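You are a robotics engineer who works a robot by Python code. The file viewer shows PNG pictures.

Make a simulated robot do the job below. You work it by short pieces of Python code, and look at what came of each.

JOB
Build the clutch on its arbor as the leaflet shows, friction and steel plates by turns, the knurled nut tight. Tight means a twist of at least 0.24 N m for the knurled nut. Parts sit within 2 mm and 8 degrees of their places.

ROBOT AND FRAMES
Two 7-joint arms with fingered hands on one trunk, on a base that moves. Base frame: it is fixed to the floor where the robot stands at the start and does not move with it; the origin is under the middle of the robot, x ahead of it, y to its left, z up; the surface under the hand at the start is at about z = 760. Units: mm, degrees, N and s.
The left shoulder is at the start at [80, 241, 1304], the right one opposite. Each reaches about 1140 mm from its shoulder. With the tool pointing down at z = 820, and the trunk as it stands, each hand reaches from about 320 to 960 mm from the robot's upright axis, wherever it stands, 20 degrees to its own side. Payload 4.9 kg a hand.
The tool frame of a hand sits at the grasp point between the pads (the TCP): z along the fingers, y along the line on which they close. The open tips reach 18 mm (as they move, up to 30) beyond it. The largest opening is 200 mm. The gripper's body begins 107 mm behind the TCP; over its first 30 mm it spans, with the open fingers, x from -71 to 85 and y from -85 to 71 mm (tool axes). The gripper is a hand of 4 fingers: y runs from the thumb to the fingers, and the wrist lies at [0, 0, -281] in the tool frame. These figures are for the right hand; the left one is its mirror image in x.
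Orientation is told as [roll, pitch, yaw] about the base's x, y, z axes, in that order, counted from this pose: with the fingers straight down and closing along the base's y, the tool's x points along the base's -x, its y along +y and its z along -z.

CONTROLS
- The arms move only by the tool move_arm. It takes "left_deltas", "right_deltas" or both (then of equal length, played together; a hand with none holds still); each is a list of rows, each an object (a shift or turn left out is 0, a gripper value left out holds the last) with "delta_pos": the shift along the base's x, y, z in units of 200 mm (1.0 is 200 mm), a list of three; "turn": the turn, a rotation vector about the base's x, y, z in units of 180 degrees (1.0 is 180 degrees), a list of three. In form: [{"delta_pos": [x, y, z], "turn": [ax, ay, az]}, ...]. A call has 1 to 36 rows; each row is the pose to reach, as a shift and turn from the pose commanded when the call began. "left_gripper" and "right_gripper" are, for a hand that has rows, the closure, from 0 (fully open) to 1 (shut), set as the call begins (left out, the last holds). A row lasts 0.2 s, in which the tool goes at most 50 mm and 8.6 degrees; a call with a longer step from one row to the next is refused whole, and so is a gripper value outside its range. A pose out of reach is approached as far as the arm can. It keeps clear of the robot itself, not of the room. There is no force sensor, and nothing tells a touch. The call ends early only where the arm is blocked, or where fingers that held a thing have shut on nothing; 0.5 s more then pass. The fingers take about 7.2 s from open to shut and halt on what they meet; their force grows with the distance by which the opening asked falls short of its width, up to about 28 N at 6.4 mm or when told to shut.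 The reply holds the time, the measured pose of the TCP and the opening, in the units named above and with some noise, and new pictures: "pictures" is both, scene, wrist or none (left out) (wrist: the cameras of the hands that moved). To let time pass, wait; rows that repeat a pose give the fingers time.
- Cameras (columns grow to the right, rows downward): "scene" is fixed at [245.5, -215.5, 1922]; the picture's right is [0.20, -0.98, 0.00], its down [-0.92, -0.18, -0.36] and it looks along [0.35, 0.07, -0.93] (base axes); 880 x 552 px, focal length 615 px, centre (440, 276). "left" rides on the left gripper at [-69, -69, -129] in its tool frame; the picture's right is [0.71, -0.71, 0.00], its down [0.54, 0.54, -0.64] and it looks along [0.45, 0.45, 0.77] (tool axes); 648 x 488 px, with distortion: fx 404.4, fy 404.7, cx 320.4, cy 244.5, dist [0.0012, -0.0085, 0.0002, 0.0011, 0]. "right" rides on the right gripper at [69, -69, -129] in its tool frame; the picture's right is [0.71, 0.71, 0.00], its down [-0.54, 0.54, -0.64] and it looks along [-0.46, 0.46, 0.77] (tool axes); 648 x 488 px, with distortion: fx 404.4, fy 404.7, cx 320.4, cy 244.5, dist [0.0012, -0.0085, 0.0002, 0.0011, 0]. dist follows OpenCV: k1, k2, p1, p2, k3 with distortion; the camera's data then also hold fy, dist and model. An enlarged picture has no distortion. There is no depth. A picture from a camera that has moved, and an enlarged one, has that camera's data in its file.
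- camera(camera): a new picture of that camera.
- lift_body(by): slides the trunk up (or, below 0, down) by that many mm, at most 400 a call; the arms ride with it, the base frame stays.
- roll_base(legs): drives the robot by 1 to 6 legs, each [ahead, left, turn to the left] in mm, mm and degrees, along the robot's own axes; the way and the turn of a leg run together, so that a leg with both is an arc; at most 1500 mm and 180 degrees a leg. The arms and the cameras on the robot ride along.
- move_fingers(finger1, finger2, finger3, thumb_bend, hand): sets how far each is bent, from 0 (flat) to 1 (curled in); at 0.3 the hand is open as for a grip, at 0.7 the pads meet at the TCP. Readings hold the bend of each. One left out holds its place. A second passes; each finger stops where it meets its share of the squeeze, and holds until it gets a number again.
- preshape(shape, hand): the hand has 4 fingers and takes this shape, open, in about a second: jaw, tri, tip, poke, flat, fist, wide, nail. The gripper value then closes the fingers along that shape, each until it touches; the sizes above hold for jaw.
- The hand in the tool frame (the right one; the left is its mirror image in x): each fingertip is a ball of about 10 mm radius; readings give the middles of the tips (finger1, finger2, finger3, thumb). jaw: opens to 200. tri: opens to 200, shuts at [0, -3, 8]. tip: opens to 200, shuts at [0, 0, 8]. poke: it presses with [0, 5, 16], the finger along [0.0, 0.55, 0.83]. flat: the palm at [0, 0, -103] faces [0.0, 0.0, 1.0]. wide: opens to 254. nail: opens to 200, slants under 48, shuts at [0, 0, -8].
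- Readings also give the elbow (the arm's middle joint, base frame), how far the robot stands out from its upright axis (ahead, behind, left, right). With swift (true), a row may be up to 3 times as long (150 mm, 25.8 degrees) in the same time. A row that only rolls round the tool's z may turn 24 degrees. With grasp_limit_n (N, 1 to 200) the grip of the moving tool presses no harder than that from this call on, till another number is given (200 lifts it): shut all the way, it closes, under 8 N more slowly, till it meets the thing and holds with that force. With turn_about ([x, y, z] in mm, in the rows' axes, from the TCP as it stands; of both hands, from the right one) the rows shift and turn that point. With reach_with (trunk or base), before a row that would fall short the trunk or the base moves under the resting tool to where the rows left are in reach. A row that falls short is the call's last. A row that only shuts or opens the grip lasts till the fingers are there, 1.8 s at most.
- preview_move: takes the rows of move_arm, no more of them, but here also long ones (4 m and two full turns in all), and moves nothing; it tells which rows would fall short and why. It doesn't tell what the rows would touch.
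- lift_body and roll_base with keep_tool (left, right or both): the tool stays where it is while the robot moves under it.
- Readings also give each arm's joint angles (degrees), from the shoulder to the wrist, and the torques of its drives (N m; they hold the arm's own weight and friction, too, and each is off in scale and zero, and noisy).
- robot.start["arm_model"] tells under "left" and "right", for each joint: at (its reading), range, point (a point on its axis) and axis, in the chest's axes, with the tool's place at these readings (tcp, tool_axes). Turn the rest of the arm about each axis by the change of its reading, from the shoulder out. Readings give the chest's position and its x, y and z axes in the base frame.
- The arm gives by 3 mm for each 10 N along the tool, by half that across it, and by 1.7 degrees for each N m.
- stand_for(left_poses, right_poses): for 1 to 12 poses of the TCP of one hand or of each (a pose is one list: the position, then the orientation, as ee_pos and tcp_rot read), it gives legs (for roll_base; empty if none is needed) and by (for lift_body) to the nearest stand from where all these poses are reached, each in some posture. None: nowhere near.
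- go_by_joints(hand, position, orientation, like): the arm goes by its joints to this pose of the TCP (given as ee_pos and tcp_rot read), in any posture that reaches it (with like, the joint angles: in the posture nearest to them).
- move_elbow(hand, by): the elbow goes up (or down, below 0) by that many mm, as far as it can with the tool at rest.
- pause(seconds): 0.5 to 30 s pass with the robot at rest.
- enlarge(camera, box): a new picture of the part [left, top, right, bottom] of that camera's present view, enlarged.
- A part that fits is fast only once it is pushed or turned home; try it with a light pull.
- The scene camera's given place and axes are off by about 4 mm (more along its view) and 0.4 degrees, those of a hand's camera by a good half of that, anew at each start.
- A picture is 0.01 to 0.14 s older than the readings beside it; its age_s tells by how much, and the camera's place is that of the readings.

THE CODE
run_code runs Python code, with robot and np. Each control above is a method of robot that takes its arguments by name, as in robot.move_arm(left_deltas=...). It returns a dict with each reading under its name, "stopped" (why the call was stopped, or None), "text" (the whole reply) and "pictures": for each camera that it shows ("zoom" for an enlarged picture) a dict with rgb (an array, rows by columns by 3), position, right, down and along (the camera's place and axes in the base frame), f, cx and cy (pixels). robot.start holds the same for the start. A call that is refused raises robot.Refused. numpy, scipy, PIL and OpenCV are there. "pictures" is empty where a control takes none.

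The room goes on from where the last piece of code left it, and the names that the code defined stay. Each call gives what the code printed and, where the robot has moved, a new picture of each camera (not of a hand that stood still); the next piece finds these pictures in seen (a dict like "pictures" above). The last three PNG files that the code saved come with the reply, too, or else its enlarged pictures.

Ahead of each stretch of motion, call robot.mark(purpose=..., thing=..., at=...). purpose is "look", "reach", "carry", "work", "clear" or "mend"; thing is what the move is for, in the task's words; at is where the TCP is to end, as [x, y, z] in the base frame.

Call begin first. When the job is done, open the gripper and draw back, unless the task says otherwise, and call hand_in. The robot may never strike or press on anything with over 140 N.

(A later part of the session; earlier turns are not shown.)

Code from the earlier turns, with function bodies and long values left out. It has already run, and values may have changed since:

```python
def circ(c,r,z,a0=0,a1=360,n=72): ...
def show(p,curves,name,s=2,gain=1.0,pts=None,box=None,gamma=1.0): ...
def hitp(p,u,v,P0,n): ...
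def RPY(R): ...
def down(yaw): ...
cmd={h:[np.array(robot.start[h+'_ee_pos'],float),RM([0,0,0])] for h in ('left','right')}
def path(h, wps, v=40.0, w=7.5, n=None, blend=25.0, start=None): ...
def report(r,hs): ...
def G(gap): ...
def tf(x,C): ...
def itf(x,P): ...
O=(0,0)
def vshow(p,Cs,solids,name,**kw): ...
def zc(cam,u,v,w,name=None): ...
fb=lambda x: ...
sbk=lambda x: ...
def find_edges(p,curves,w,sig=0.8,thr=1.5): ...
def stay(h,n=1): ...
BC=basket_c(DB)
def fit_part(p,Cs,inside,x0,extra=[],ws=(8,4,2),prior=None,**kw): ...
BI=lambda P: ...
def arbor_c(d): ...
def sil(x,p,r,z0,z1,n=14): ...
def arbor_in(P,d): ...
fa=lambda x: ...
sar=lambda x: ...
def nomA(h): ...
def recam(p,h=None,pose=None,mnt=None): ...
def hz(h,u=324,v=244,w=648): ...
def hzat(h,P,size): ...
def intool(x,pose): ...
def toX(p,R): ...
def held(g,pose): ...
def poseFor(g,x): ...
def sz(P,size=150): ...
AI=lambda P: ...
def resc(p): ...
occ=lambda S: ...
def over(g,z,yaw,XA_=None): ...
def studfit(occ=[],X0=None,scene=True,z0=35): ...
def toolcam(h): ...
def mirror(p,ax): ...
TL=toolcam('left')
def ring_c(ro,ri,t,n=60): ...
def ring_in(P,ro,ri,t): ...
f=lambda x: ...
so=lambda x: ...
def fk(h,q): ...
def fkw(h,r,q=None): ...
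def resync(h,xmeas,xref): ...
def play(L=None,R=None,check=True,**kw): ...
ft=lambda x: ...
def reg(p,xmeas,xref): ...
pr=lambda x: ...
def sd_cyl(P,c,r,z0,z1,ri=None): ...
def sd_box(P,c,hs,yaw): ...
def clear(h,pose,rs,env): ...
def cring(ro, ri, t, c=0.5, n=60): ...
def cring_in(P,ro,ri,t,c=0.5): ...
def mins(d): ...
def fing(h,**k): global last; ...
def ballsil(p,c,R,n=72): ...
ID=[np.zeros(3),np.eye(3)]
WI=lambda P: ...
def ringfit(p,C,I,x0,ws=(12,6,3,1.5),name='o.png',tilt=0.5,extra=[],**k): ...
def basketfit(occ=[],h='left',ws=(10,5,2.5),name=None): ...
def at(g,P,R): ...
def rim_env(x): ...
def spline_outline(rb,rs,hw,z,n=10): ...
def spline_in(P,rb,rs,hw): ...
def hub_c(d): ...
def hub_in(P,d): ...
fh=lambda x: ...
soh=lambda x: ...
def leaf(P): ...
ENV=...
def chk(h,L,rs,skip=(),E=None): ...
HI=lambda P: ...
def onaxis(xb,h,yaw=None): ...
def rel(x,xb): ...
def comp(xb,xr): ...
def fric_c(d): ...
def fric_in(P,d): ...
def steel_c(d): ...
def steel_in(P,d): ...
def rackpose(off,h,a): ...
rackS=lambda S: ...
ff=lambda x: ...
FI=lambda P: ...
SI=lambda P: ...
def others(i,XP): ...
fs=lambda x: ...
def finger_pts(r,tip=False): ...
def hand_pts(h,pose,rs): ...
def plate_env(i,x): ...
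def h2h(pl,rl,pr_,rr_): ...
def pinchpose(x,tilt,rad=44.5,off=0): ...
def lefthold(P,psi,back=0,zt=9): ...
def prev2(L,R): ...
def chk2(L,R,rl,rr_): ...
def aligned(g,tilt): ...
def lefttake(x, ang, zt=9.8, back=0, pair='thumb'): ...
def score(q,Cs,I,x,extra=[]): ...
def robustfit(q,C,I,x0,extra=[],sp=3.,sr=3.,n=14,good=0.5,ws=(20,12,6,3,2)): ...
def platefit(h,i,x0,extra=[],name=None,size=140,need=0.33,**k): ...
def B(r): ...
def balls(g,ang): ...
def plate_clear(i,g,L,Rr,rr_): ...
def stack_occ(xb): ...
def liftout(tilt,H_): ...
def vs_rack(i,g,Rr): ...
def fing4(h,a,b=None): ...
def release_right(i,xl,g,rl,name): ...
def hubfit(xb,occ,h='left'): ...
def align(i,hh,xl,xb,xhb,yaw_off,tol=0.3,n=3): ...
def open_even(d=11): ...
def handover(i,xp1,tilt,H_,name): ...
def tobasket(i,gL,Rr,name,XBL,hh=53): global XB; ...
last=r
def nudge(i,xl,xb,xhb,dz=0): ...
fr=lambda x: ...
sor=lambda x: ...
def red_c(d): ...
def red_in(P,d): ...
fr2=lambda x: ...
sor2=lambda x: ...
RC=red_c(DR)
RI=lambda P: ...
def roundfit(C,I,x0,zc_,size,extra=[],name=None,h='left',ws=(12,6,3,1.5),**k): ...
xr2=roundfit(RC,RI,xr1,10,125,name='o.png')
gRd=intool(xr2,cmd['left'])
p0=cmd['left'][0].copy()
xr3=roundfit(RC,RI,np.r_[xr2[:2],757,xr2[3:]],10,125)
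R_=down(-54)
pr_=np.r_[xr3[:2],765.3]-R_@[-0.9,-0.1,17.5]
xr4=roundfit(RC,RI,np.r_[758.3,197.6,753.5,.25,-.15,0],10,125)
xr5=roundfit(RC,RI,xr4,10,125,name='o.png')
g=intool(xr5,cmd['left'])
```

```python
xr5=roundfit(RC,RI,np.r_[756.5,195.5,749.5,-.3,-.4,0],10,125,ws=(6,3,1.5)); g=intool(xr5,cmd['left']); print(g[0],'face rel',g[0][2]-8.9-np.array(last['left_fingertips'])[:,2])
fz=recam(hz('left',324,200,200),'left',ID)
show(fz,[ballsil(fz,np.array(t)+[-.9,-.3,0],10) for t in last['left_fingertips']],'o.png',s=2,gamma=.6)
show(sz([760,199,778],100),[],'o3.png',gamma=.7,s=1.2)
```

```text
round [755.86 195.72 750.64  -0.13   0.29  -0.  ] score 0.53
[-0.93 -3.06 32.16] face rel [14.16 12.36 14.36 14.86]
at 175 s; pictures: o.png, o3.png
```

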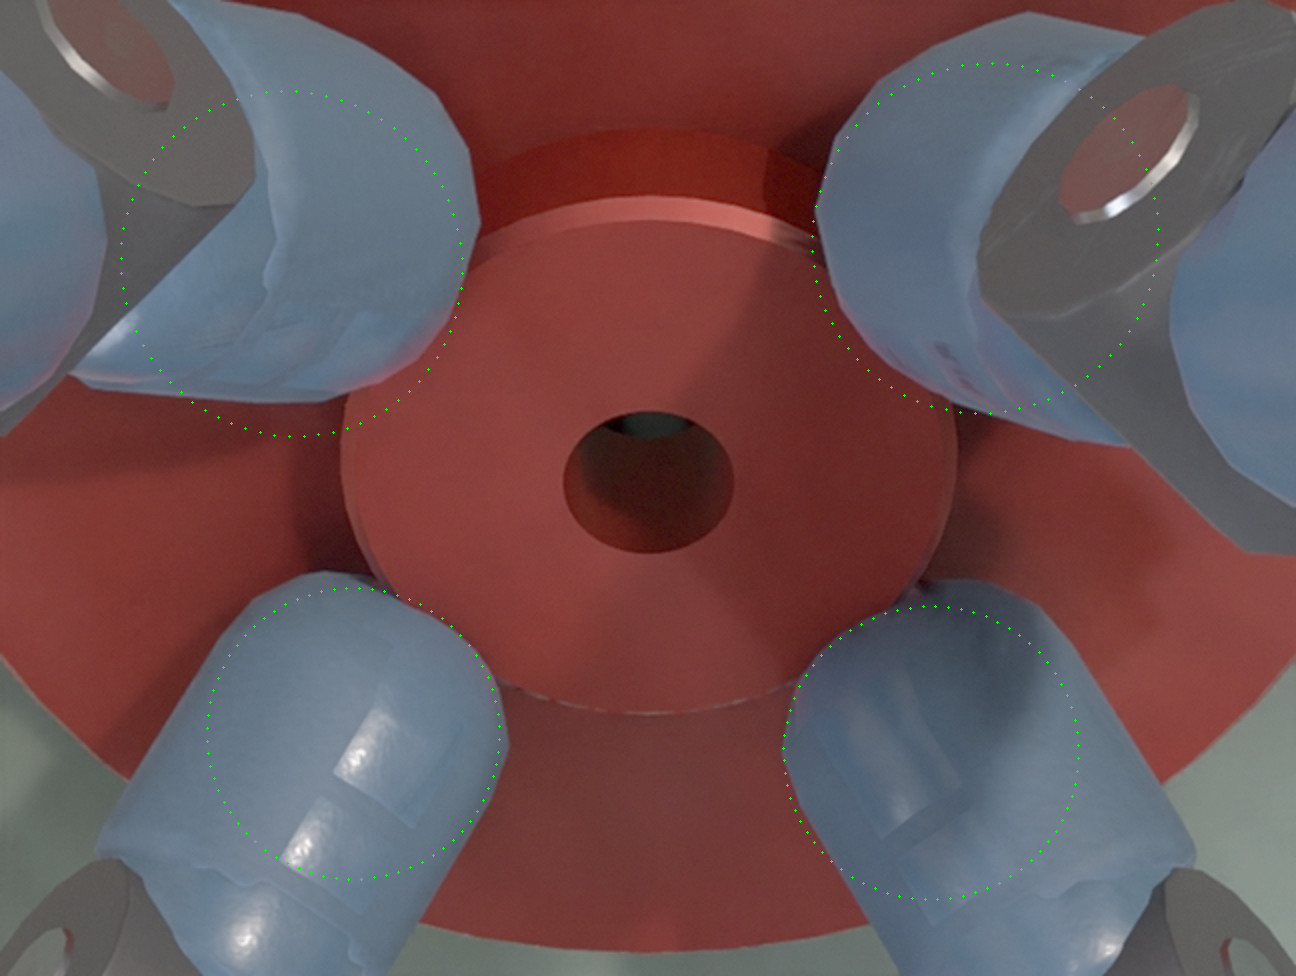

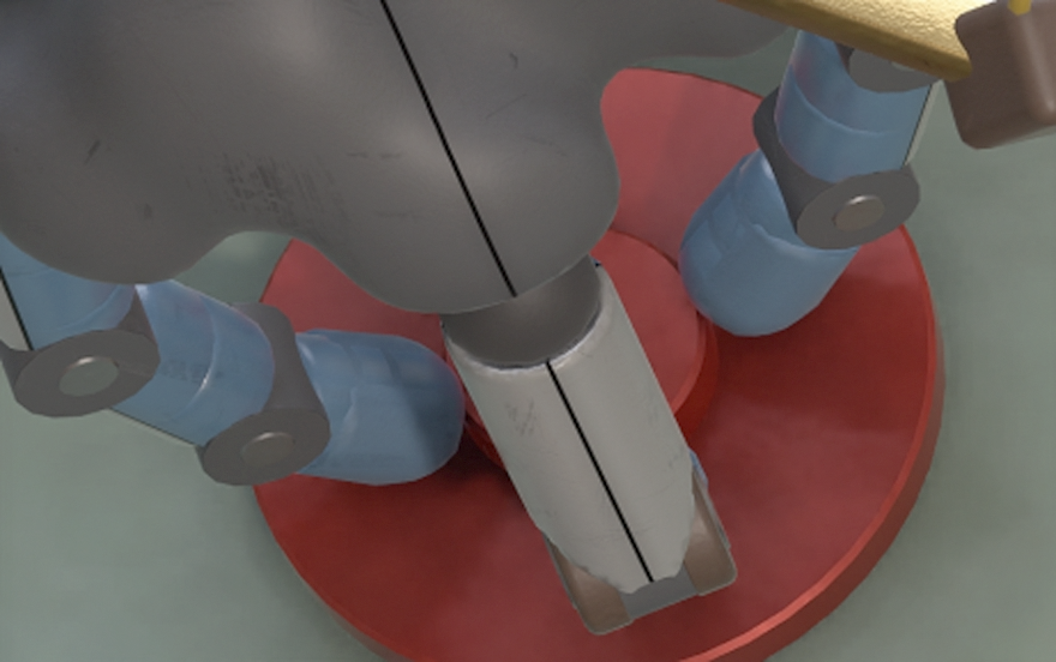

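```python
hov=(np.array([752.,197.5,868.]),down(-54))
assert chk('left',[hov],[146,110,146,110])>8
robot.mark(purpose='mend',thing='red pressure plate',at=[758,198,775])
p0=cmd['left'][0].copy()
r=play(L=[(p0+[0,0,2],hov[1]),(p0+[0,0,4],hov[1])]+path('left',[(p0+[0,0,30],None),hov],v=25,start=(p0+[0,0,4],hov[1]),blend=8),lg=G(70),quiet=True)
xr6=roundfit(RC,RI,np.r_[758.5,198,757.5,.2,-.2,0],10,125)
r=robot.preshape(shape='nail',hand='left'); last=r; report(r,['left'])
```

```text
clear {'basket': 22.2, 'stud': 47.7, 'leaf': 17.9}
round [757.33 197.76 756.86   0.42  -0.36  -0.  ] score 0.64
left cmd [752.  197.5 868. ] [  0.   0. -54.] | read [751.0, 199.7, 869.8] [-0.1, -0.2, -54.1] gap 191.4 bend [0.0, 0.3, 0.13, 0.32]
   tips [[-140.1, 0.5, -7.9], [-0.2, 109.2, 9.1], [135.0, 0.3, -4.9], [-0.3, -109.2, 8.5]] 
   q [38.7, 79.8, -97.6, 86.6, 80.1, -81.6, 85.2] tq [-1.84, 31.54, 13.77, 3.95, -0.05, 0.08, 0.04]
t 177.4 stopped None
at 177 s; pictures: scene, left, 415_zoom.png
```

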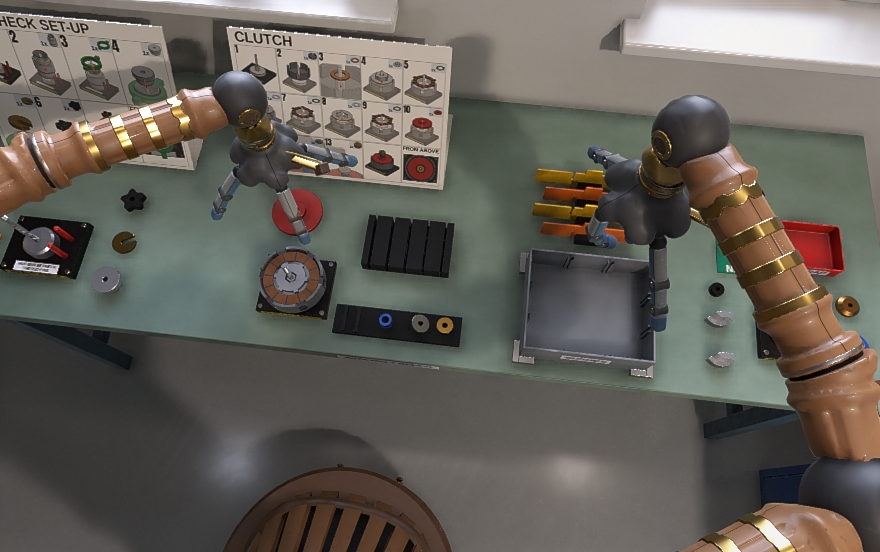

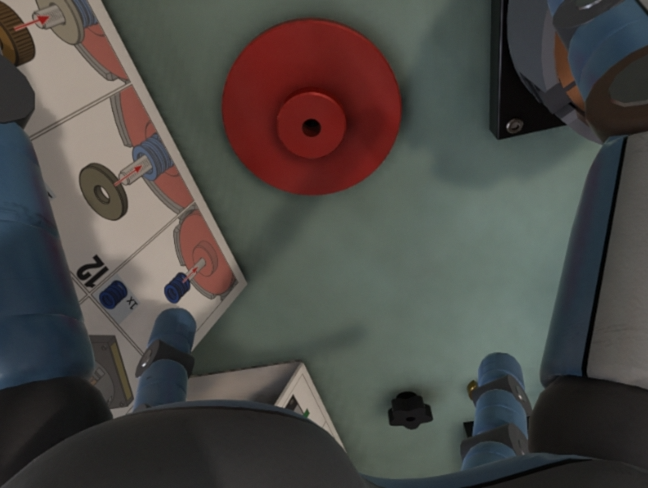

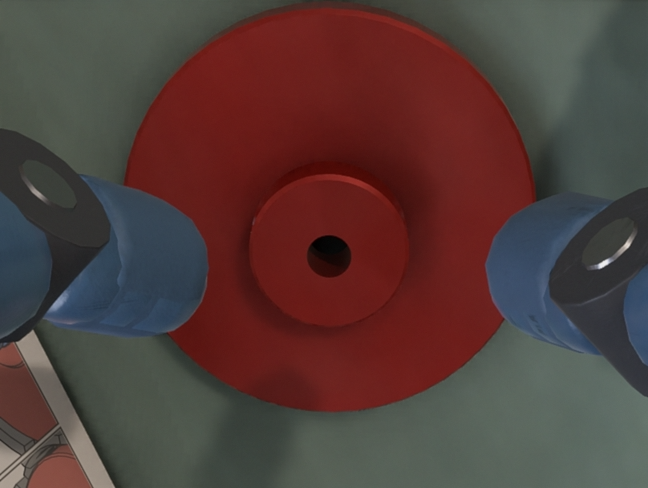

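```python
R_=down(-68); tg=(np.array([757.2,198.6,802.]),R_)
L=path('left',[([754,198,855],down(-61)),tg],v=6,w=0.6,n=26,blend=5)
m=99
for k,q_ in enumerate(L):
    rr_=max(33,110-13*0.2*k); m=min(m,min(mins(clear('left',q_,[146,rr_,146,rr_],ENV)).values()))
print(m); assert m>4
r=play(L=L,lg=G(46),grasp_limit_n=16)
xr7=roundfit(RC,RI,xr6,10,125)
```

```text
14.0
left cmd [757.2 198.6 802. ] [  0.   0. -68.] | read [755.5, 201.2, 804.5] [-0.1, -0.3, -68.0] gap 47.2 bend [0.0, 0.66, 0.0, 0.55]
   tips [[-146.2, 0.2, -13.1], [0.3, 32.9, -8.4], [145.9, -0.2, -12.3], [-0.2, -32.8, -7.1]] 
   q [37.2, 76.2, -101.5, 81.8, 77.7, -76.5, 69.4] tq [-1.69, 31.6, 12.83, 4.21, -0.12, 0.11, 0.14]
t 183.1 stopped None
round [757.36 197.62 757.41   0.34  -0.2   -0.  ] score 0.7
at 183 s; pictures: scene, left, 420_zoom.png
```

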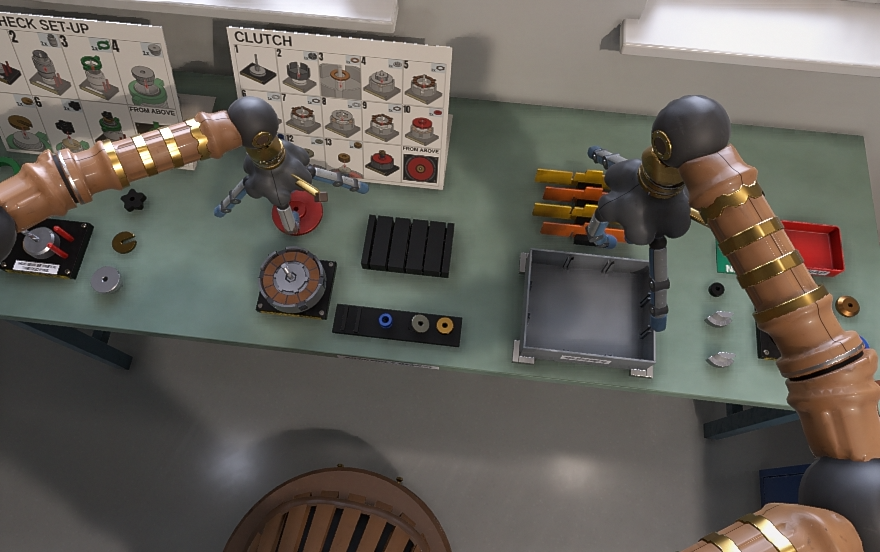

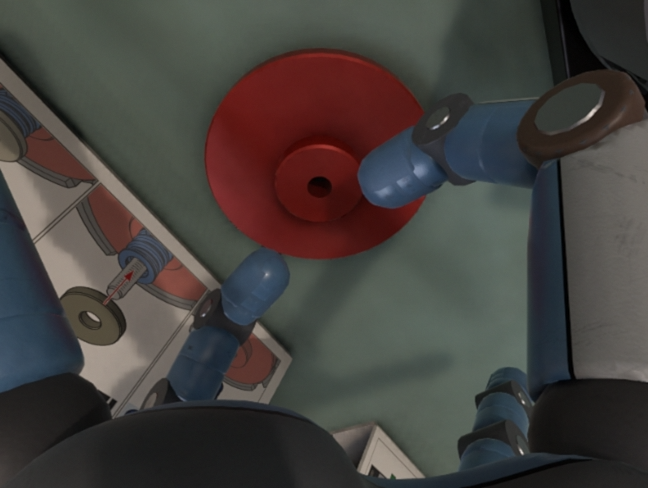

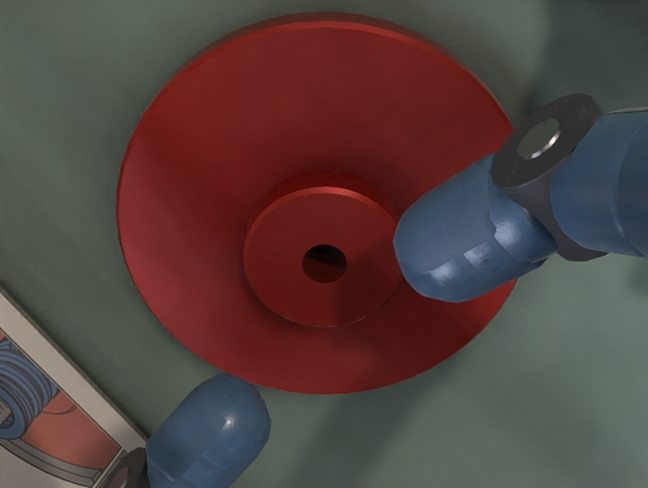

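```python
print(hitp(TL,440,119,np.array([-10.2,0,0]),np.array([1,0,0])),hitp(TL,203,309,np.array([-10.2,0,0]),np.array([1,0,0])))
pr_=np.r_[xr7[:2],766.0]-R_@[-0.9,-0.2,3.6]; print(pr_)
robot.mark(purpose='reach',thing='red pressure plate',at=[float(a) for a in pr_])
r=play(L=path('left',[(pr_+[0,0,14],R_),(pr_,R_)],v=7,blend=2))
xr8=roundfit(RC,RI,xr7-[0,0,1.5,0,0,0],10,125); g=intool(xr8,cmd['left']); print(g[0],'face rel',g[0][2]-8.9-np.array(last['left_fingertips'])[:,2])
```

```text
[-10.2  -59.68 -14.74] [-10.2  61.7 -13.1]
[757.21 198.53 769.6 ]
left cmd [757.21 198.53 769.6 ] [  0.   0. -68.] | read [755.6, 201.0, 771.9] [-0.2, -0.3, -68.0] gap 47.2 bend [0.0, 0.66, 0.0, 0.55]
   tips [[-146.2, 0.2, -13.1], [0.3, 32.9, -8.4], [145.9, -0.2, -12.3], [-0.2, -32.8, -7.1]] 
   q [36.4, 74.4, -103.2, 79.3, 76.6, -74.2, 68.5] tq [-1.48, 32.49, 12.96, 4.37, -0.14, 0.1, 0.11]
t 184.6 stopped None
round [757.46 197.09 756.96   0.37  -0.28  -0.  ] score 0.74
[-1.43 -0.31 12.64] face rel [16.84 12.14 16.04 10.84]
at 185 s; pictures: scene, left, 424_zoom.png
```

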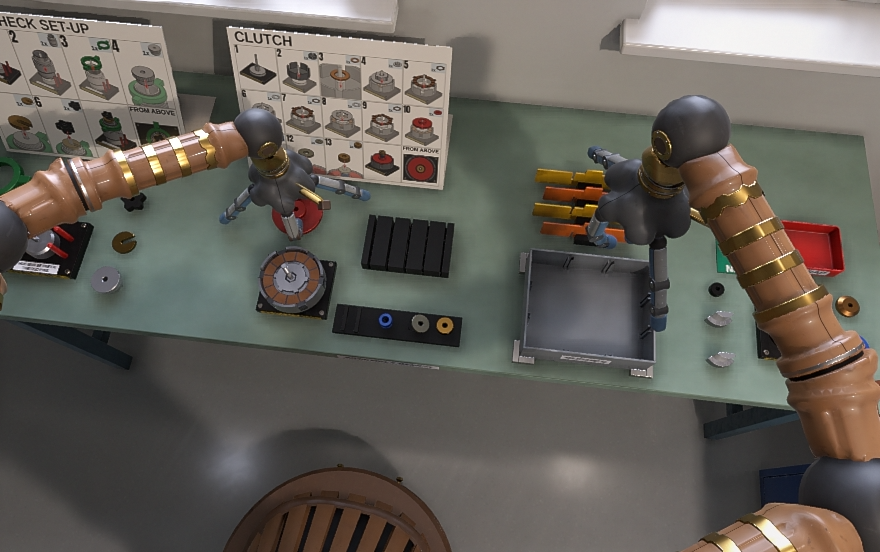

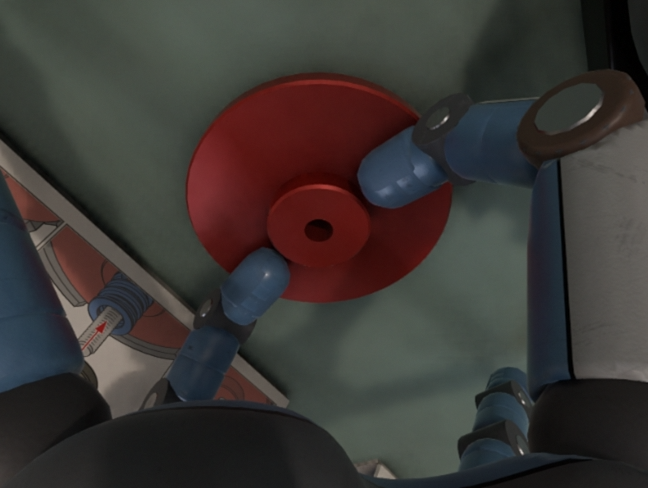

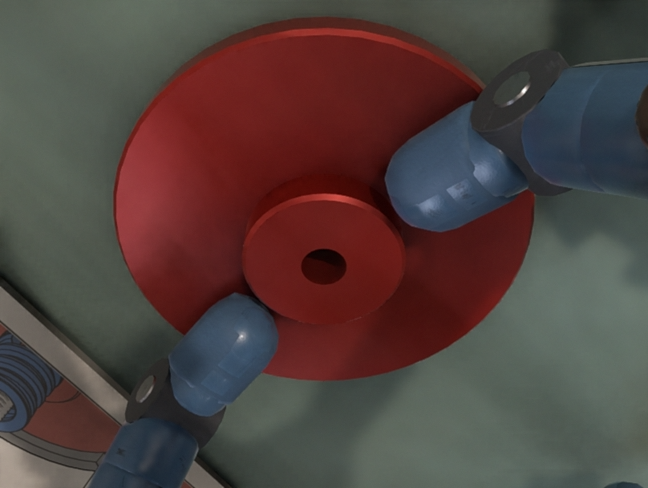

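```python
r=play(L=[(cmd['left'][0]+[0.1,-0.4,-2.0],R_)])
xr8=roundfit(RC,RI,xr8,10,125); g=intool(xr8,cmd['left']); print(g[0],'face rel',g[0][2]-8.9-np.array(last['left_fingertips'])[:,2])
r=play(L=stay('left'),lg=G(32))
xr9=roundfit(RC,RI,xr8,10,125,name='o.png'); gRd=intool(xr9,cmd['left']); print(gRd[0],'face rel',gRd[0][2]-8.9-np.array(last['left_fingertips'])[:,2])
```

```text
left cmd [757.31 198.13 767.6 ] [  0.   0. -68.] | read [754.5, 201.4, 771.2] [-0.1, -0.3, -68.0] gap 47.5 bend [0.0, 0.66, 0.0, 0.55]
   tips [[-146.2, 0.2, -13.1], [0.3, 32.9, -8.4], [145.9, -0.2, -12.3], [-0.2, -32.8, -7.1]] 
   q [36.3, 74.3, -103.2, 79.2, 76.5, -74.1, 68.6] tq [-2.4, 30.62, 12.15, 3.87, 0.01, 0.08, 0.07]
t 185.0 stopped None
round [757.43 197.37 755.78   0.37  -0.19   0.  ] score 0.72
[-0.75 -0.18 11.82] face rel [16.02 11.32 15.22 10.02]
left cmd [757.31 198.13 767.6 ] [  0.   0. -68.] | read [755.0, 201.1, 770.4] [-0.2, -0.2, -68.0] gap 36.0 bend [0.16, 0.7, 0.16, 0.58]
   tips [[-131.1, -0.6, -2.6], [1.1, 26.3, -8.7], [128.9, -0.8, 0.9], [0.1, -26.4, -9.2]] 
   q [36.3, 74.3, -103.2, 79.1, 76.5, -74.1, 68.5] tq [-3.26, 32.35, 13.12, 4.66, -0.01, 0.28, 0.07]
t 186.3 stopped None
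round [757.08 197.23 756.93   0.34  -0.22   0.  ] score 0.67
[-0.75 -0.55 10.67] face rel [ 4.37 10.47  0.87 10.97]
at 186 s; pictures: scene, left, o.png
```

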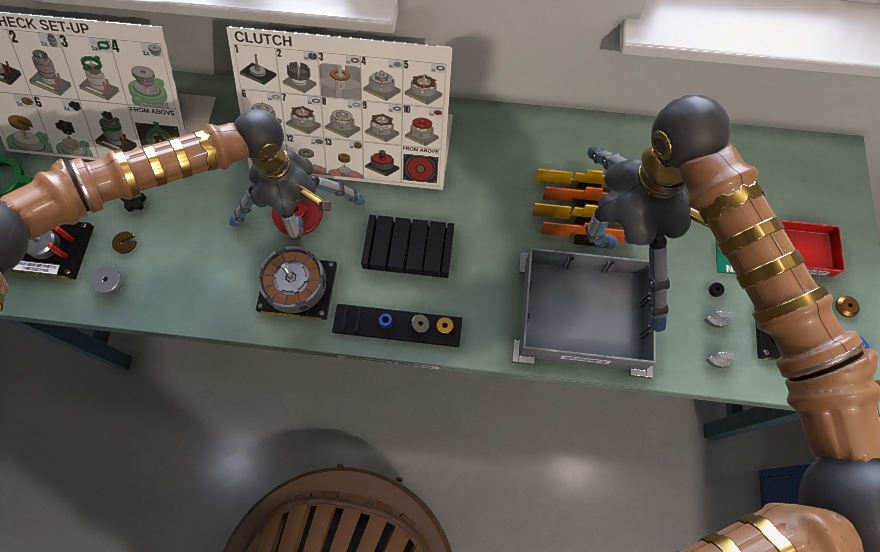

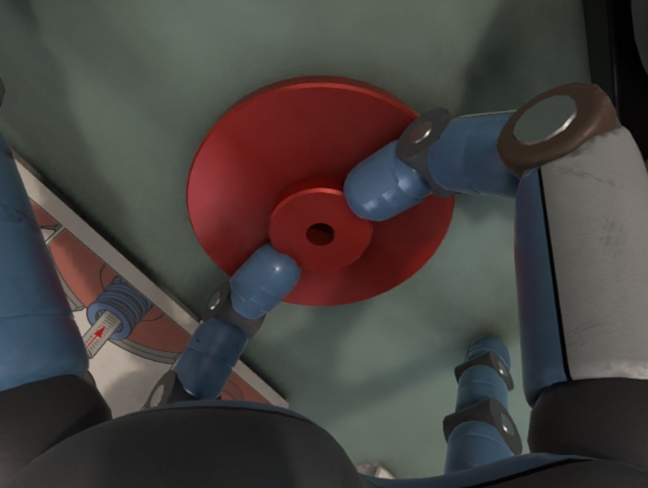

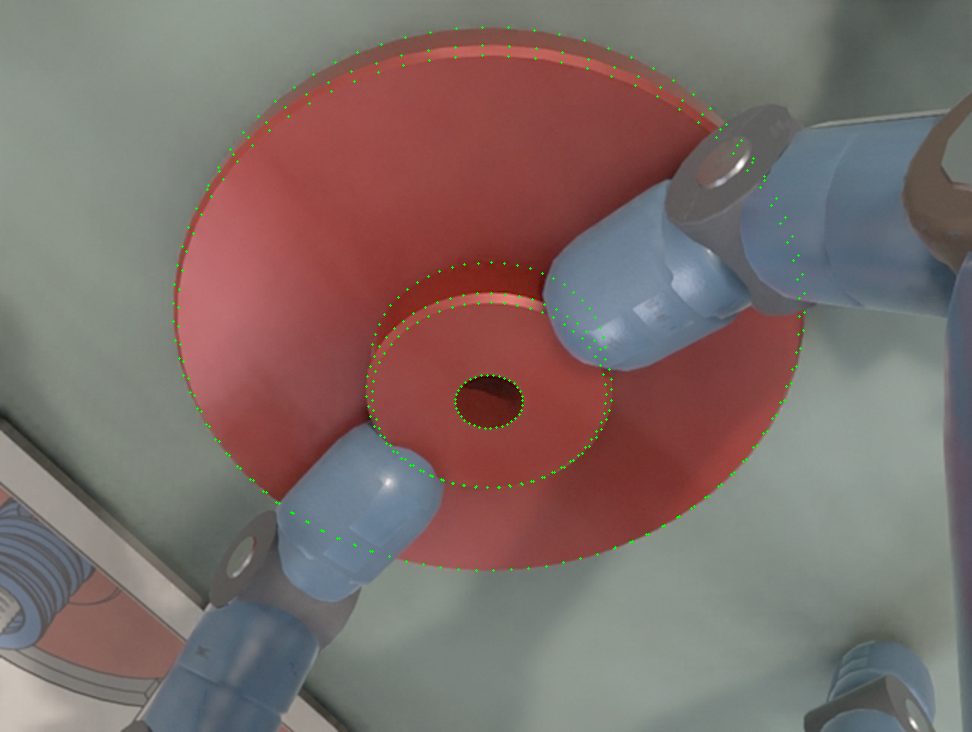

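```python
robot.mark(purpose='carry',thing='red pressure plate',at=[597,150,827])
p0=cmd['left'][0].copy()
r=play(L=[(p0+[0,0,d],cmd['left'][1]) for d in (4,10,16,20)])
def roundfit(C,I,x0,zc_,size,extra=[],name=None,h='left',need=0.33,**k):
    q=hzat(h,tf(x0,np.array([0,0,float(zc_)])),size); best=(-1,None); rng=np.random.default_rng(1)
    for j in range(16):
        xi=np.array(x0,float)+(0 if j==0 else np.r_[rng.normal(0,1,2),rng.normal(0,2.5),rng.normal(0,1.5,2),0])
        try: x=ringfit(q,C,I,xi,ws=(10,5,2.5,1.5),name=None,extra=extra,verbose=False,**k)
        except Exception: continue
        s=score(q,C,I,x,extra)
        if s>best[0]: best=(s,x)
        if s>0.55: break
    s,x=best; print('round',x,'score',round(s,2),'tries',j+1)
    if name or s<need: vshow(q,[tf(x,c) for c in C],[lambda S:I(itf(x,S))]+extra,name or 'bad.png',gamma=.6,s=1.5)
    assert s>=need,'poor fit'
    return x
xr10=roundfit(RC,RI,held(gRd,cmd['left']),10,125,name='o.png'); g=intool(xr10,cmd['left']); print(g[0],g[1][:,2],'face rel',g[0][2]-8.9-np.array(last['left_fingertips'])[:,2])
```

```text
left cmd [757.31 198.13 787.6 ] [  0.   0. -68.] | read [754.5, 201.3, 790.3] [-0.1, -0.3, -68.0] gap 36.1 bend [0.26, 0.7, 0.19, 0.58]
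   tips [[-115.3, 0.6, 5.7], [1.1, 26.3, -8.7], [123.2, -0.1, 3.3], [0.1, -27.3, -9.6]] 
   q [37.0, 75.4, -102.1, 80.9, 77.0, -75.6, 69.1] tq [-2.61, 32.59, 14.1, 4.22, 0.0, 0.08, 0.03]
t 187.5 stopped None
round [757.09 197.33 776.79   0.6   -0.33   0.  ] score 0.67 tries 1
[-0.66 -0.51 10.81] [-0.01 -0.01 -1.  ] face rel [-3.79 10.61 -1.39 11.51]
at 188 s; pictures: scene, left, o.png
```

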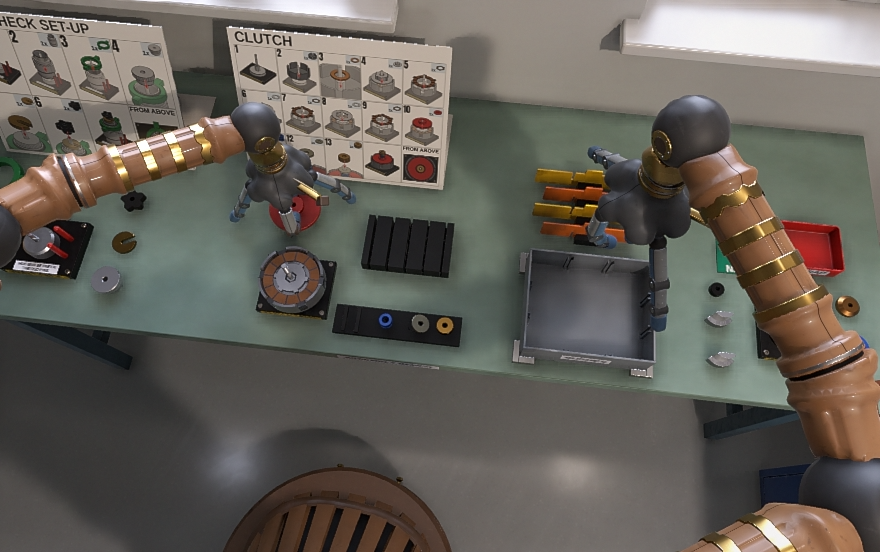

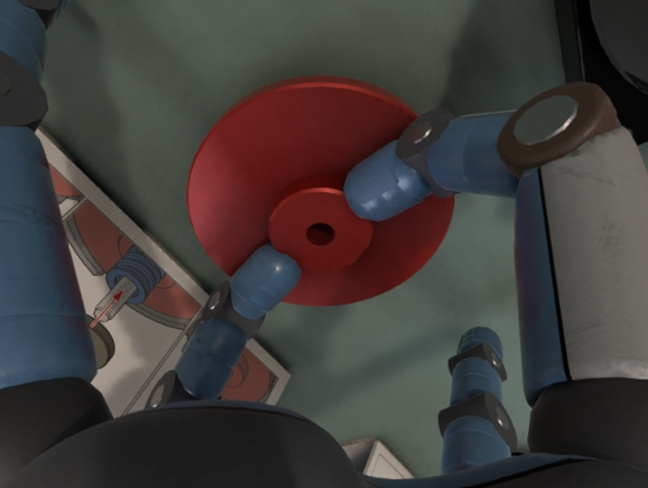

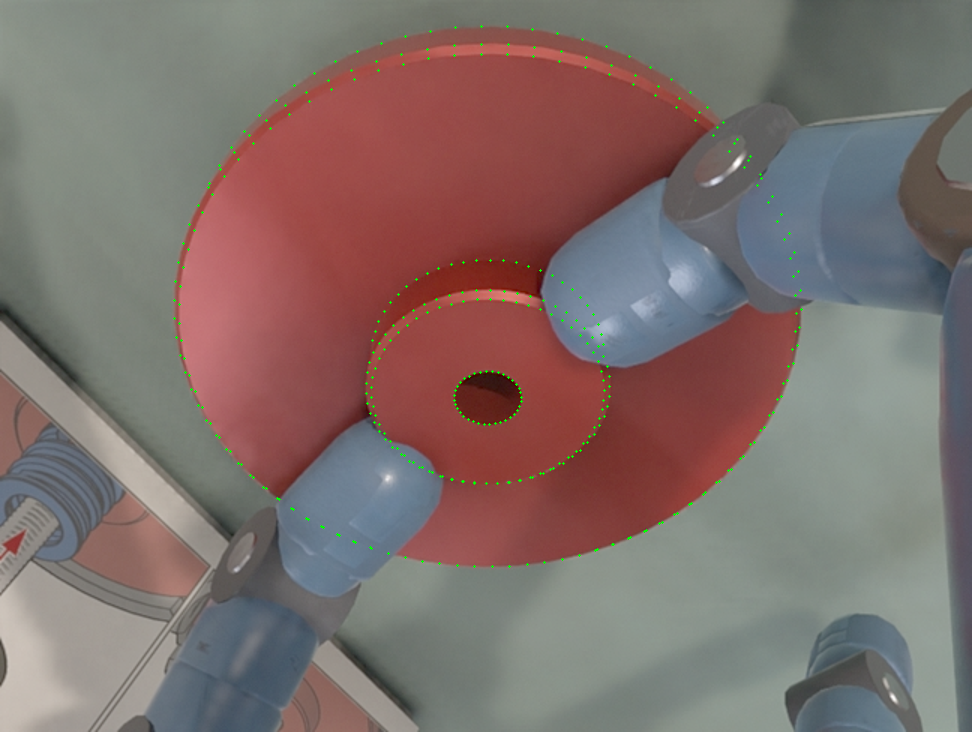

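```python
gRd=g; XBL=np.array([596.9,149.6,787.2,0.3,-0.3,35.0]); XB=XBL.copy()
yw=xr10[5]+8
tg=poseFor(gRd,onaxis(XBL,91,yw)); print(tg[0],RPY(tg[1]))
L=path('left',[(cmd['left'][0]+[-8,-3,70],None),([690,178,905],None),(tg[0]+[0,0,20],tg[1]),tg],v=22,blend=18)
pcs=np.vstack([circ(O,r_,0,0,355,40) for r_ in (53,40,25,10)])
print('plate to stud',[round(float(ENV['stud'](tf(held(gRd,p),pcs)).min())) for p in L])
assert chk('left',L,[115,30,123,30],skip=['red'])>5
r=play(L=L,quiet=True)
xr11=roundfit(RC,RI,held(gRd,cmd['left']),10,125); gRd=intool(xr11,cmd['left']); print(gRd[0],gRd[1][:,2])
xb,q=basketfit([lambda S:RI(itf(xr11,S))]+stack_occ(XBL)[2:],name='o.png'); print('left cam',rel(xr11,xb))
s_=resc(sz(xb[:3]+[0,0,55],190))
xbs,_=robustfit(s_,BC,BI,xb+[.6,.6,1,0,0,0],[lambda S:RI(itf(xr11,S))]+stack_occ(xb)[2:],n=3,ws=(8,4,2))
xrs=ringfit(s_,RC,RI,xr11+[.6,.6,1,0,0,0],ws=(8,4,2),name='o2.png',fm=False); print('scene',rel(xrs,xbs))
```

```text
[596.52 150.01 889.01] [ -0.12  -0.33 -60.  ]
plate to stud [108, 106, 103, 96, 83, 66, 50, 35, 20, 17, 18, 17, 8, 4]
clear {'basket': 26.6, 'stud': 9.3, 'table': 19.3, 'base': 48.7, 'leaf': 33.2, 'rack': 44.8}
round [596.42 149.1  878.19   0.22  -0.39   8.  ] score 0.67 tries 1
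[-0.68 -0.52 10.82] [-0.01 -0.01 -1.  ]
fit [596.62 148.75 787.07  -0.05  -0.13  35.16] n 115 med 0.2 
  sd [0.03 0.03 0.1  0.05 0.06 0.03]
left cam [  0.15   0.22  91.12   0.07  -0.38 -27.16]
fit [597.52 150.16 788.48   0.12   0.03  34.91] score 0.76 tries 1
fit [598.69 151.34 876.86   0.61  -0.62   8.  ] n 254 med 0.23 
  sd [0.13 0.15 0.39 0.09 0.09 0.02]
scene [  1.7    0.47  88.38   0.03  -0.82 -26.91]
at 191 s; pictures: scene, left, o.png, o2.png
```

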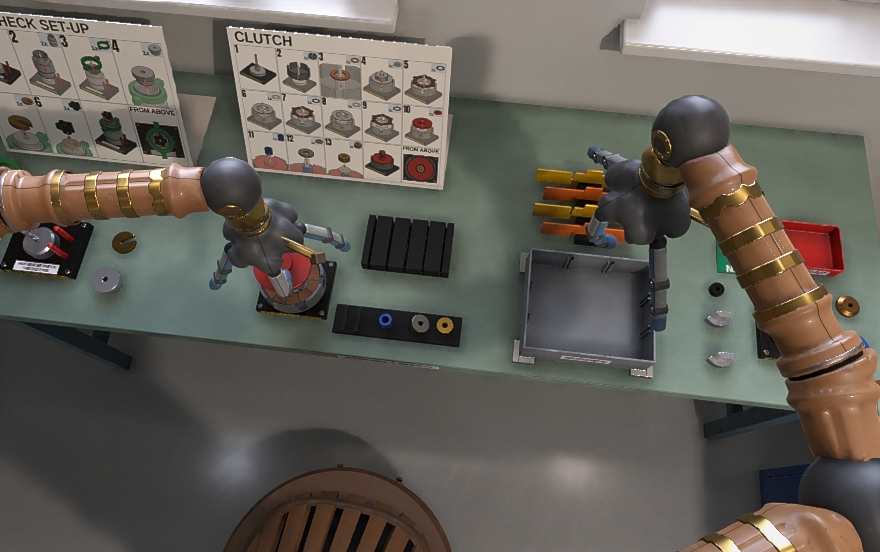

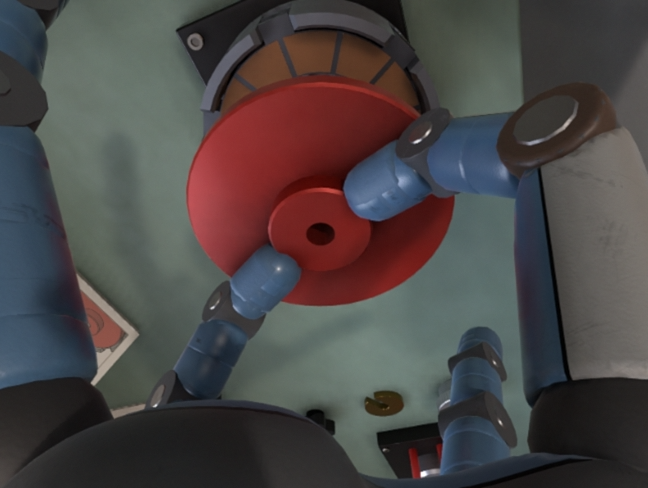

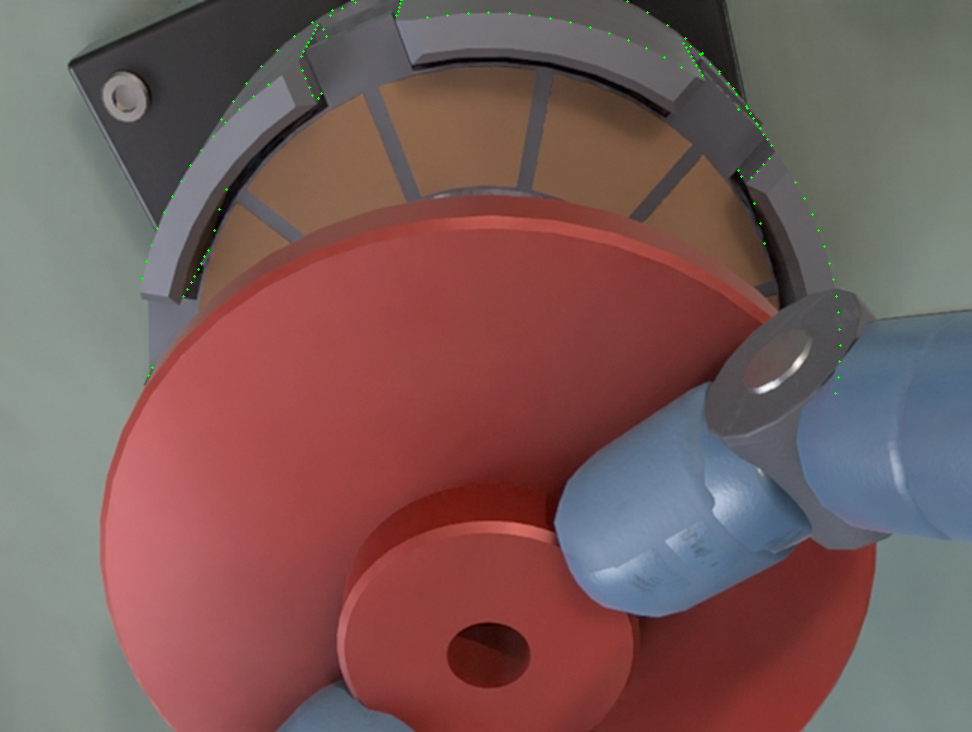

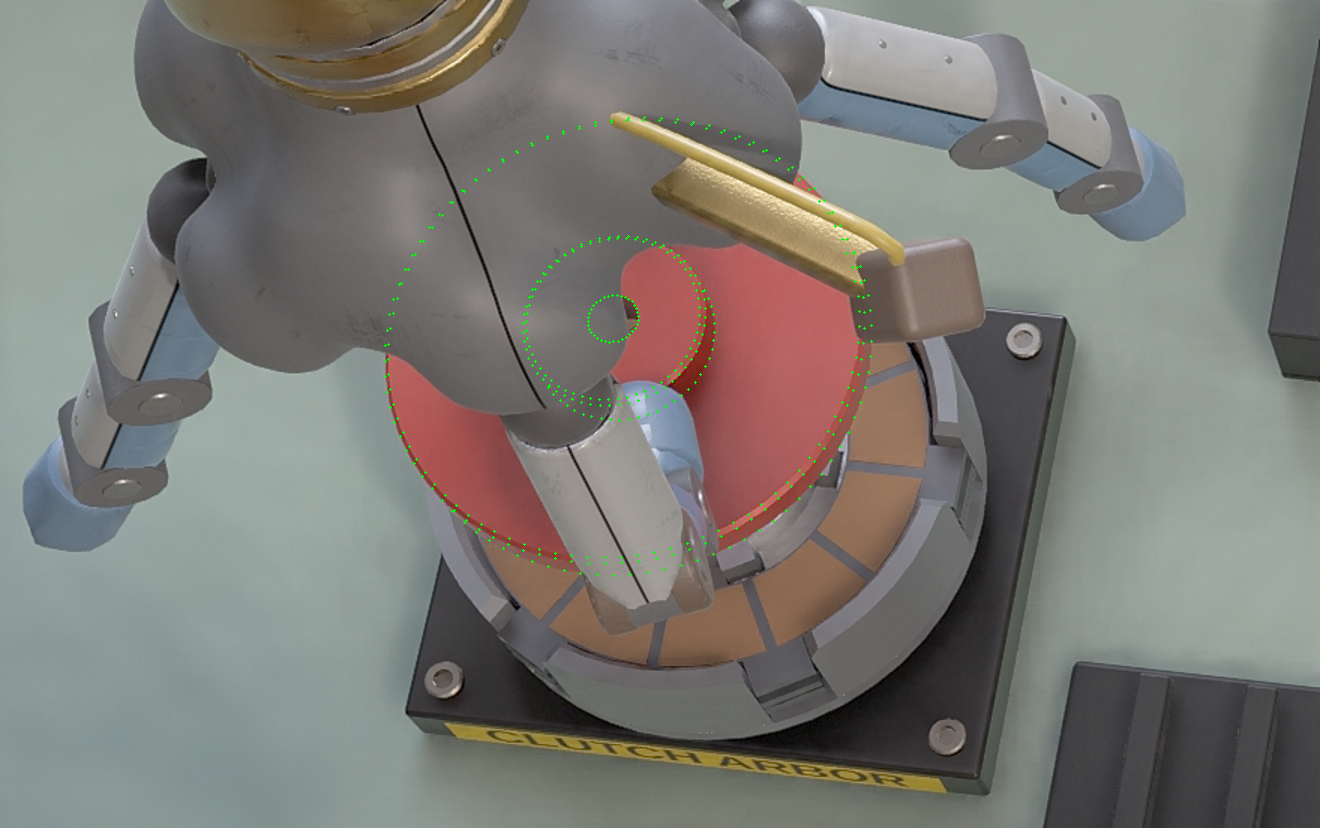

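```python
import inspect
print(cmd['left'][0], RPY(cmd['left'][1]))
print(gRd, xr11, xb)
print({k:v for k,v in last.items() if k not in ('pictures','text')} if isinstance(last,dict) else last)
```

```text
[596.52 150.01 889.01] [ -0.12  -0.33 -60.  ]
(array([-0.68, -0.52, 10.82]), array([[-0.37,  0.93, -0.01],
       [ 0.93,  0.37, -0.01],
       [-0.01, -0.01, -1.  ]])) [596.42 149.1  878.19   0.22  -0.39   8.  ] [596.62 148.75 787.07  -0.05  -0.13  35.16]
{'stopped': None, 'time_s': 190.8, 'left_ee_pos': [595.8, 152.0, 891.1], 'left_tcp_rot': [-0.2, -0.2, -60.2], 'left_finger_gap': 36.1, 'left_shape': 'nail', 'left_bend': [0.26, 0.7, 0.19, 0.58], 'left_fingertips': [[-115.3, 0.6, 5.7], [1.1, 26.3, -8.7], [123.2, -0.1, 3.3], [0.1, -27.3, -9.6]], 'left_joint angles': [45.9, 81.0, -100.9, 115.1, 77.0, -83.6, 100.6], 'left_joint torques': [-1.14, 26.48, 14.29, 4.77, -0.02, 0.04, 0.06], 'left_elbow': [414.3, 530.0, 1224.7], 'right_ee_pos': [686.1, -407.1, 1057.6], 'right_tcp_rot': [-0.1, 0.0, 24.9], 'right_finger_gap': 13.0, 'right_shape': 'tip', 'right_bend': [0.0, 0.67, 0.0, 0.67], 'right_fingertips': [[146.1, -1.1, -13.0], [-0.3, 17.8, 7.8], [-146.1, -0.6, -13.1], [-0.3, -16.2, 7.6]], 'right_joint angles': [61.8, 86.8, -82.1, 98.7, -92.4, 98.1, 101.5], 'right_joint torques': [0.07, 39.12, 19.76, -2.02, 0.59, 0.25, 0.59], 'right_elbow': [326.3, -615.8, 1284.5], "left joints allow a turn about the tool's z of": [270.0, -80.0], 'trunk travel left (down, up)': [-322.0, 518.0], 'robot x, y, heading': [0.5, 0.4, -0.1], 'stands out': [836.0, 300.0, 601.0, 699.0], 'chest position': [6.4, 0.3, 1304.5], 'chest axes': [[1.0, 0.0, -0.0049], [0.0, 1.0, 0.0009], [0.0049, -0.0009, 1.0]]}
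at 191 s; pictures: none, as the robot has not moved
```

```python
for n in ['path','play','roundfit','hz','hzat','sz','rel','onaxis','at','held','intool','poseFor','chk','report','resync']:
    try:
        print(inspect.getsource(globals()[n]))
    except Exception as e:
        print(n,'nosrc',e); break
p=hz('left')
print(type(p), p.keys() if isinstance(p,dict) else None)
from PIL import Image
Image.fromarray(p['rgb']).save('a.png')
q=hzat('right',[597,149,860],160)
Image.fromarray(q['rgb']).save('b.png')
s=sz([597,149,860],220)
Image.fromarray(s['rgb']).save('c.png')
```

```text
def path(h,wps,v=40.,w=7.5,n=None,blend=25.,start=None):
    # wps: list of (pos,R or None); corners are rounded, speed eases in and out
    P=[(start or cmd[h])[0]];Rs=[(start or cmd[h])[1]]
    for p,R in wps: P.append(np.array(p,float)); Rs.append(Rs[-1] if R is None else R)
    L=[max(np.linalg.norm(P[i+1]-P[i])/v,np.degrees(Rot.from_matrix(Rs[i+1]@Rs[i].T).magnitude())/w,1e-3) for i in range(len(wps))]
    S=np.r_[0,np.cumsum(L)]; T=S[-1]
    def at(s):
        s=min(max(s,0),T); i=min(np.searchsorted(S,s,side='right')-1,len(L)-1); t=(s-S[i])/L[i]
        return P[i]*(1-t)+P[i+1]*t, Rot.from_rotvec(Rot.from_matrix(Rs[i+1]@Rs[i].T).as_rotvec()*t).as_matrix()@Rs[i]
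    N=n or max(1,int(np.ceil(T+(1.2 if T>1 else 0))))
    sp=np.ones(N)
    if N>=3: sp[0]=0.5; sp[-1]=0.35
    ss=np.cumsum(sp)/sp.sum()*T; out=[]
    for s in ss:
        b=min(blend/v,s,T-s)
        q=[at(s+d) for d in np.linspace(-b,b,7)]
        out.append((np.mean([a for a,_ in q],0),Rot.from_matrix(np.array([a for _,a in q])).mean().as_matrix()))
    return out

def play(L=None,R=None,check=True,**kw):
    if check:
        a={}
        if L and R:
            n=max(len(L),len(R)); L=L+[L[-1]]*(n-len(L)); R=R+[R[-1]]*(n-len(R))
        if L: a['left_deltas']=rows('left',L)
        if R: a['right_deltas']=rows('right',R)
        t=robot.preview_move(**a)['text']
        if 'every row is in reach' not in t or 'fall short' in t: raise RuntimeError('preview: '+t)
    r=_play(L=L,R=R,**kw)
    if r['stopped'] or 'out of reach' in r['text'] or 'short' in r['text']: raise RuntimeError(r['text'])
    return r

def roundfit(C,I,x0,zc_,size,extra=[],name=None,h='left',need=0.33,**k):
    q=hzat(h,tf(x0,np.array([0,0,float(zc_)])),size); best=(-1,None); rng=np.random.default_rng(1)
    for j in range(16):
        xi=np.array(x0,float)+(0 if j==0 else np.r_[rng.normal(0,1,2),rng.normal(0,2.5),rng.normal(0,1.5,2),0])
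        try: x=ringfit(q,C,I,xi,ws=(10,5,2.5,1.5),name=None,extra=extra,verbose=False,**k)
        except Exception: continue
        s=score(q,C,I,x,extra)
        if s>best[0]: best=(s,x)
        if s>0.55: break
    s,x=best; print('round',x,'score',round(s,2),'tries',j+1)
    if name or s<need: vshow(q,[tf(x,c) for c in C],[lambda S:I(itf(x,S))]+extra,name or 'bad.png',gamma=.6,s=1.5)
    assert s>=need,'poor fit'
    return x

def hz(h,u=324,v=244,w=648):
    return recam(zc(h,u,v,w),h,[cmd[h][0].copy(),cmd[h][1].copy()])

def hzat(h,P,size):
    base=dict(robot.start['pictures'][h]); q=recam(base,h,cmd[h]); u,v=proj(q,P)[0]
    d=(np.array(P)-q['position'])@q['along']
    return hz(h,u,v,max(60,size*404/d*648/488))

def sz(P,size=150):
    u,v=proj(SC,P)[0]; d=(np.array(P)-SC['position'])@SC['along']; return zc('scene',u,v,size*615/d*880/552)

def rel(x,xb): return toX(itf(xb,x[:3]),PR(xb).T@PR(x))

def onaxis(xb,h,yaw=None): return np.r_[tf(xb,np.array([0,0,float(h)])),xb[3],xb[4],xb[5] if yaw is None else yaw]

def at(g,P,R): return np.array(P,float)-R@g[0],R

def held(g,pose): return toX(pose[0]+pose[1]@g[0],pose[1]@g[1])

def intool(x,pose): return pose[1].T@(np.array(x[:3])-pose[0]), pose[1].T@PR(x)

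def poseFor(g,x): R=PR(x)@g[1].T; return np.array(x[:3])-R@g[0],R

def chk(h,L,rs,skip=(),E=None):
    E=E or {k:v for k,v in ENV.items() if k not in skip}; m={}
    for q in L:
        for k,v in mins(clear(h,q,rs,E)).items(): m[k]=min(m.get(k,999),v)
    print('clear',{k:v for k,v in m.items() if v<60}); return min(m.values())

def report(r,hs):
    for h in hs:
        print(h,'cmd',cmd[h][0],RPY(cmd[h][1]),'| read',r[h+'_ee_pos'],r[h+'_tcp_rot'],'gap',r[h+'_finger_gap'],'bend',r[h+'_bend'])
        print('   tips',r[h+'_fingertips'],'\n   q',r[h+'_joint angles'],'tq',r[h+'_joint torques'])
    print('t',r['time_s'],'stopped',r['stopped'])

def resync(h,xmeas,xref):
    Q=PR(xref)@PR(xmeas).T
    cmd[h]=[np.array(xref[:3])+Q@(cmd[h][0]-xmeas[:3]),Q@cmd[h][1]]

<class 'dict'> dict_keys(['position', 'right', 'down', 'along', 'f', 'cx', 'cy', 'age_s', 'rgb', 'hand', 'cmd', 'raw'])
at 191 s; pictures: a.png, b.png, c.png
```

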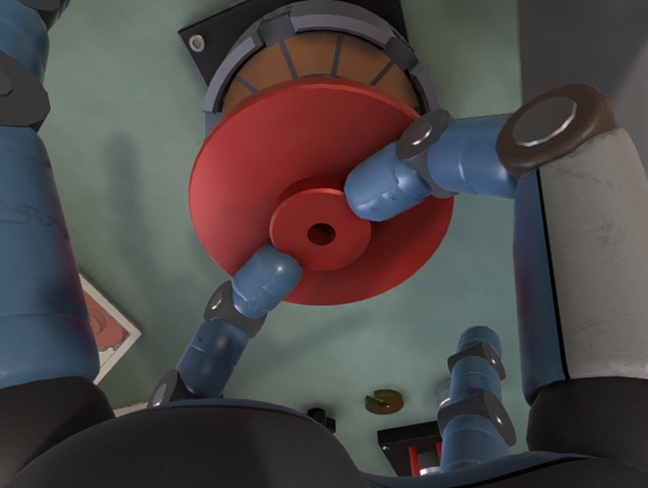

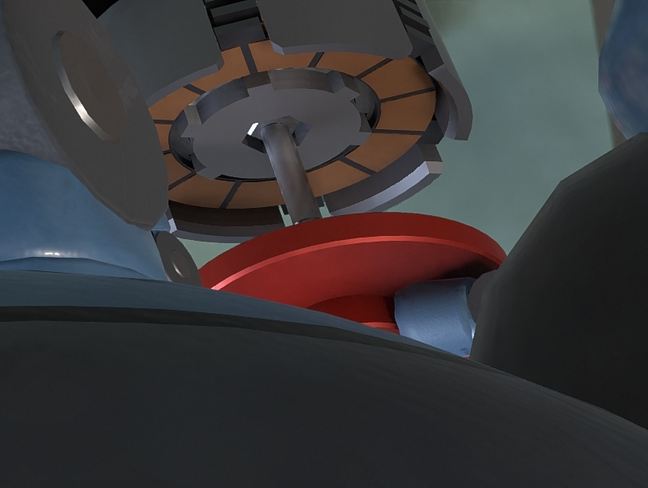

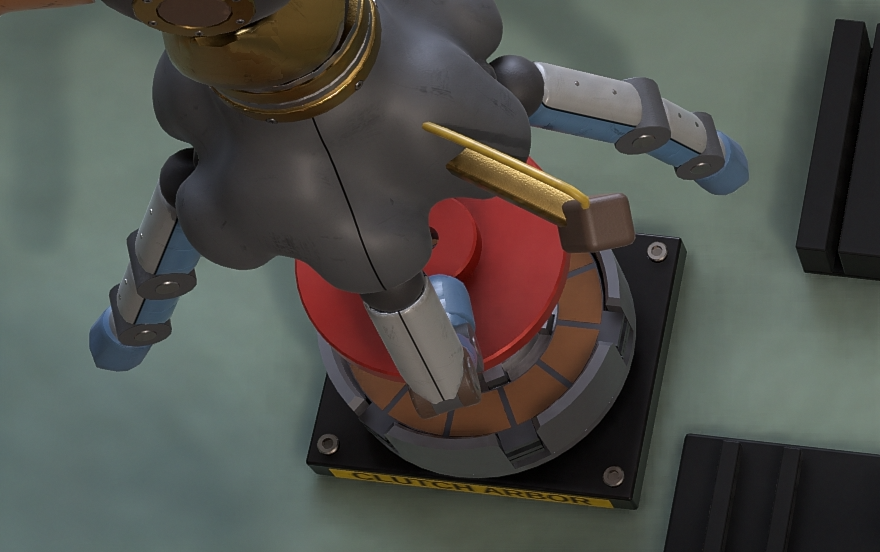

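```python
p0,R0=cmd['left'][0].copy(),cmd['left'][1].copy()
tgt=p0+np.array([0,0,-22.])
robot.mark(purpose='carry',thing='pressure plate',at=[float(p0[0]),float(p0[1]),826.5])
L=path('left',[(tgt,None)],v=3.0)
r=play(L=L)
p=hz('left'); Image.fromarray(p['rgb']).save('a.png')
x=roundfit(RC,RI,held(gRd,cmd['left']),10,130,name='b.png')
print(intool(x,cmd['left'])[0], gRd[0])
```

```text
left cmd [596.52 150.01 867.01] [ -0.12  -0.33 -60.  ] | read [594.2, 152.9, 868.2] [-0.3, -0.5, -60.2] gap 35.7 bend [0.26, 0.7, 0.19, 0.58]
   tips [[-115.3, 0.6, 5.7], [1.1, 26.3, -8.7], [123.2, -0.1, 3.3], [-0.2, -25.7, -9.1]] 
   q [45.9, 79.3, -102.5, 114.1, 75.0, -82.6, 100.1] tq [-1.8, 26.29, 14.22, 4.56, -0.09, 0.11, 0.03]
t 192.8 stopped None
round [596.45 149.02 856.1    0.01  -0.33   8.  ] score 0.64 tries 1
[-0.76 -0.53 10.91] [-0.68 -0.52 10.82]
at 193 s; pictures: scene, left, a.png, b.png
```

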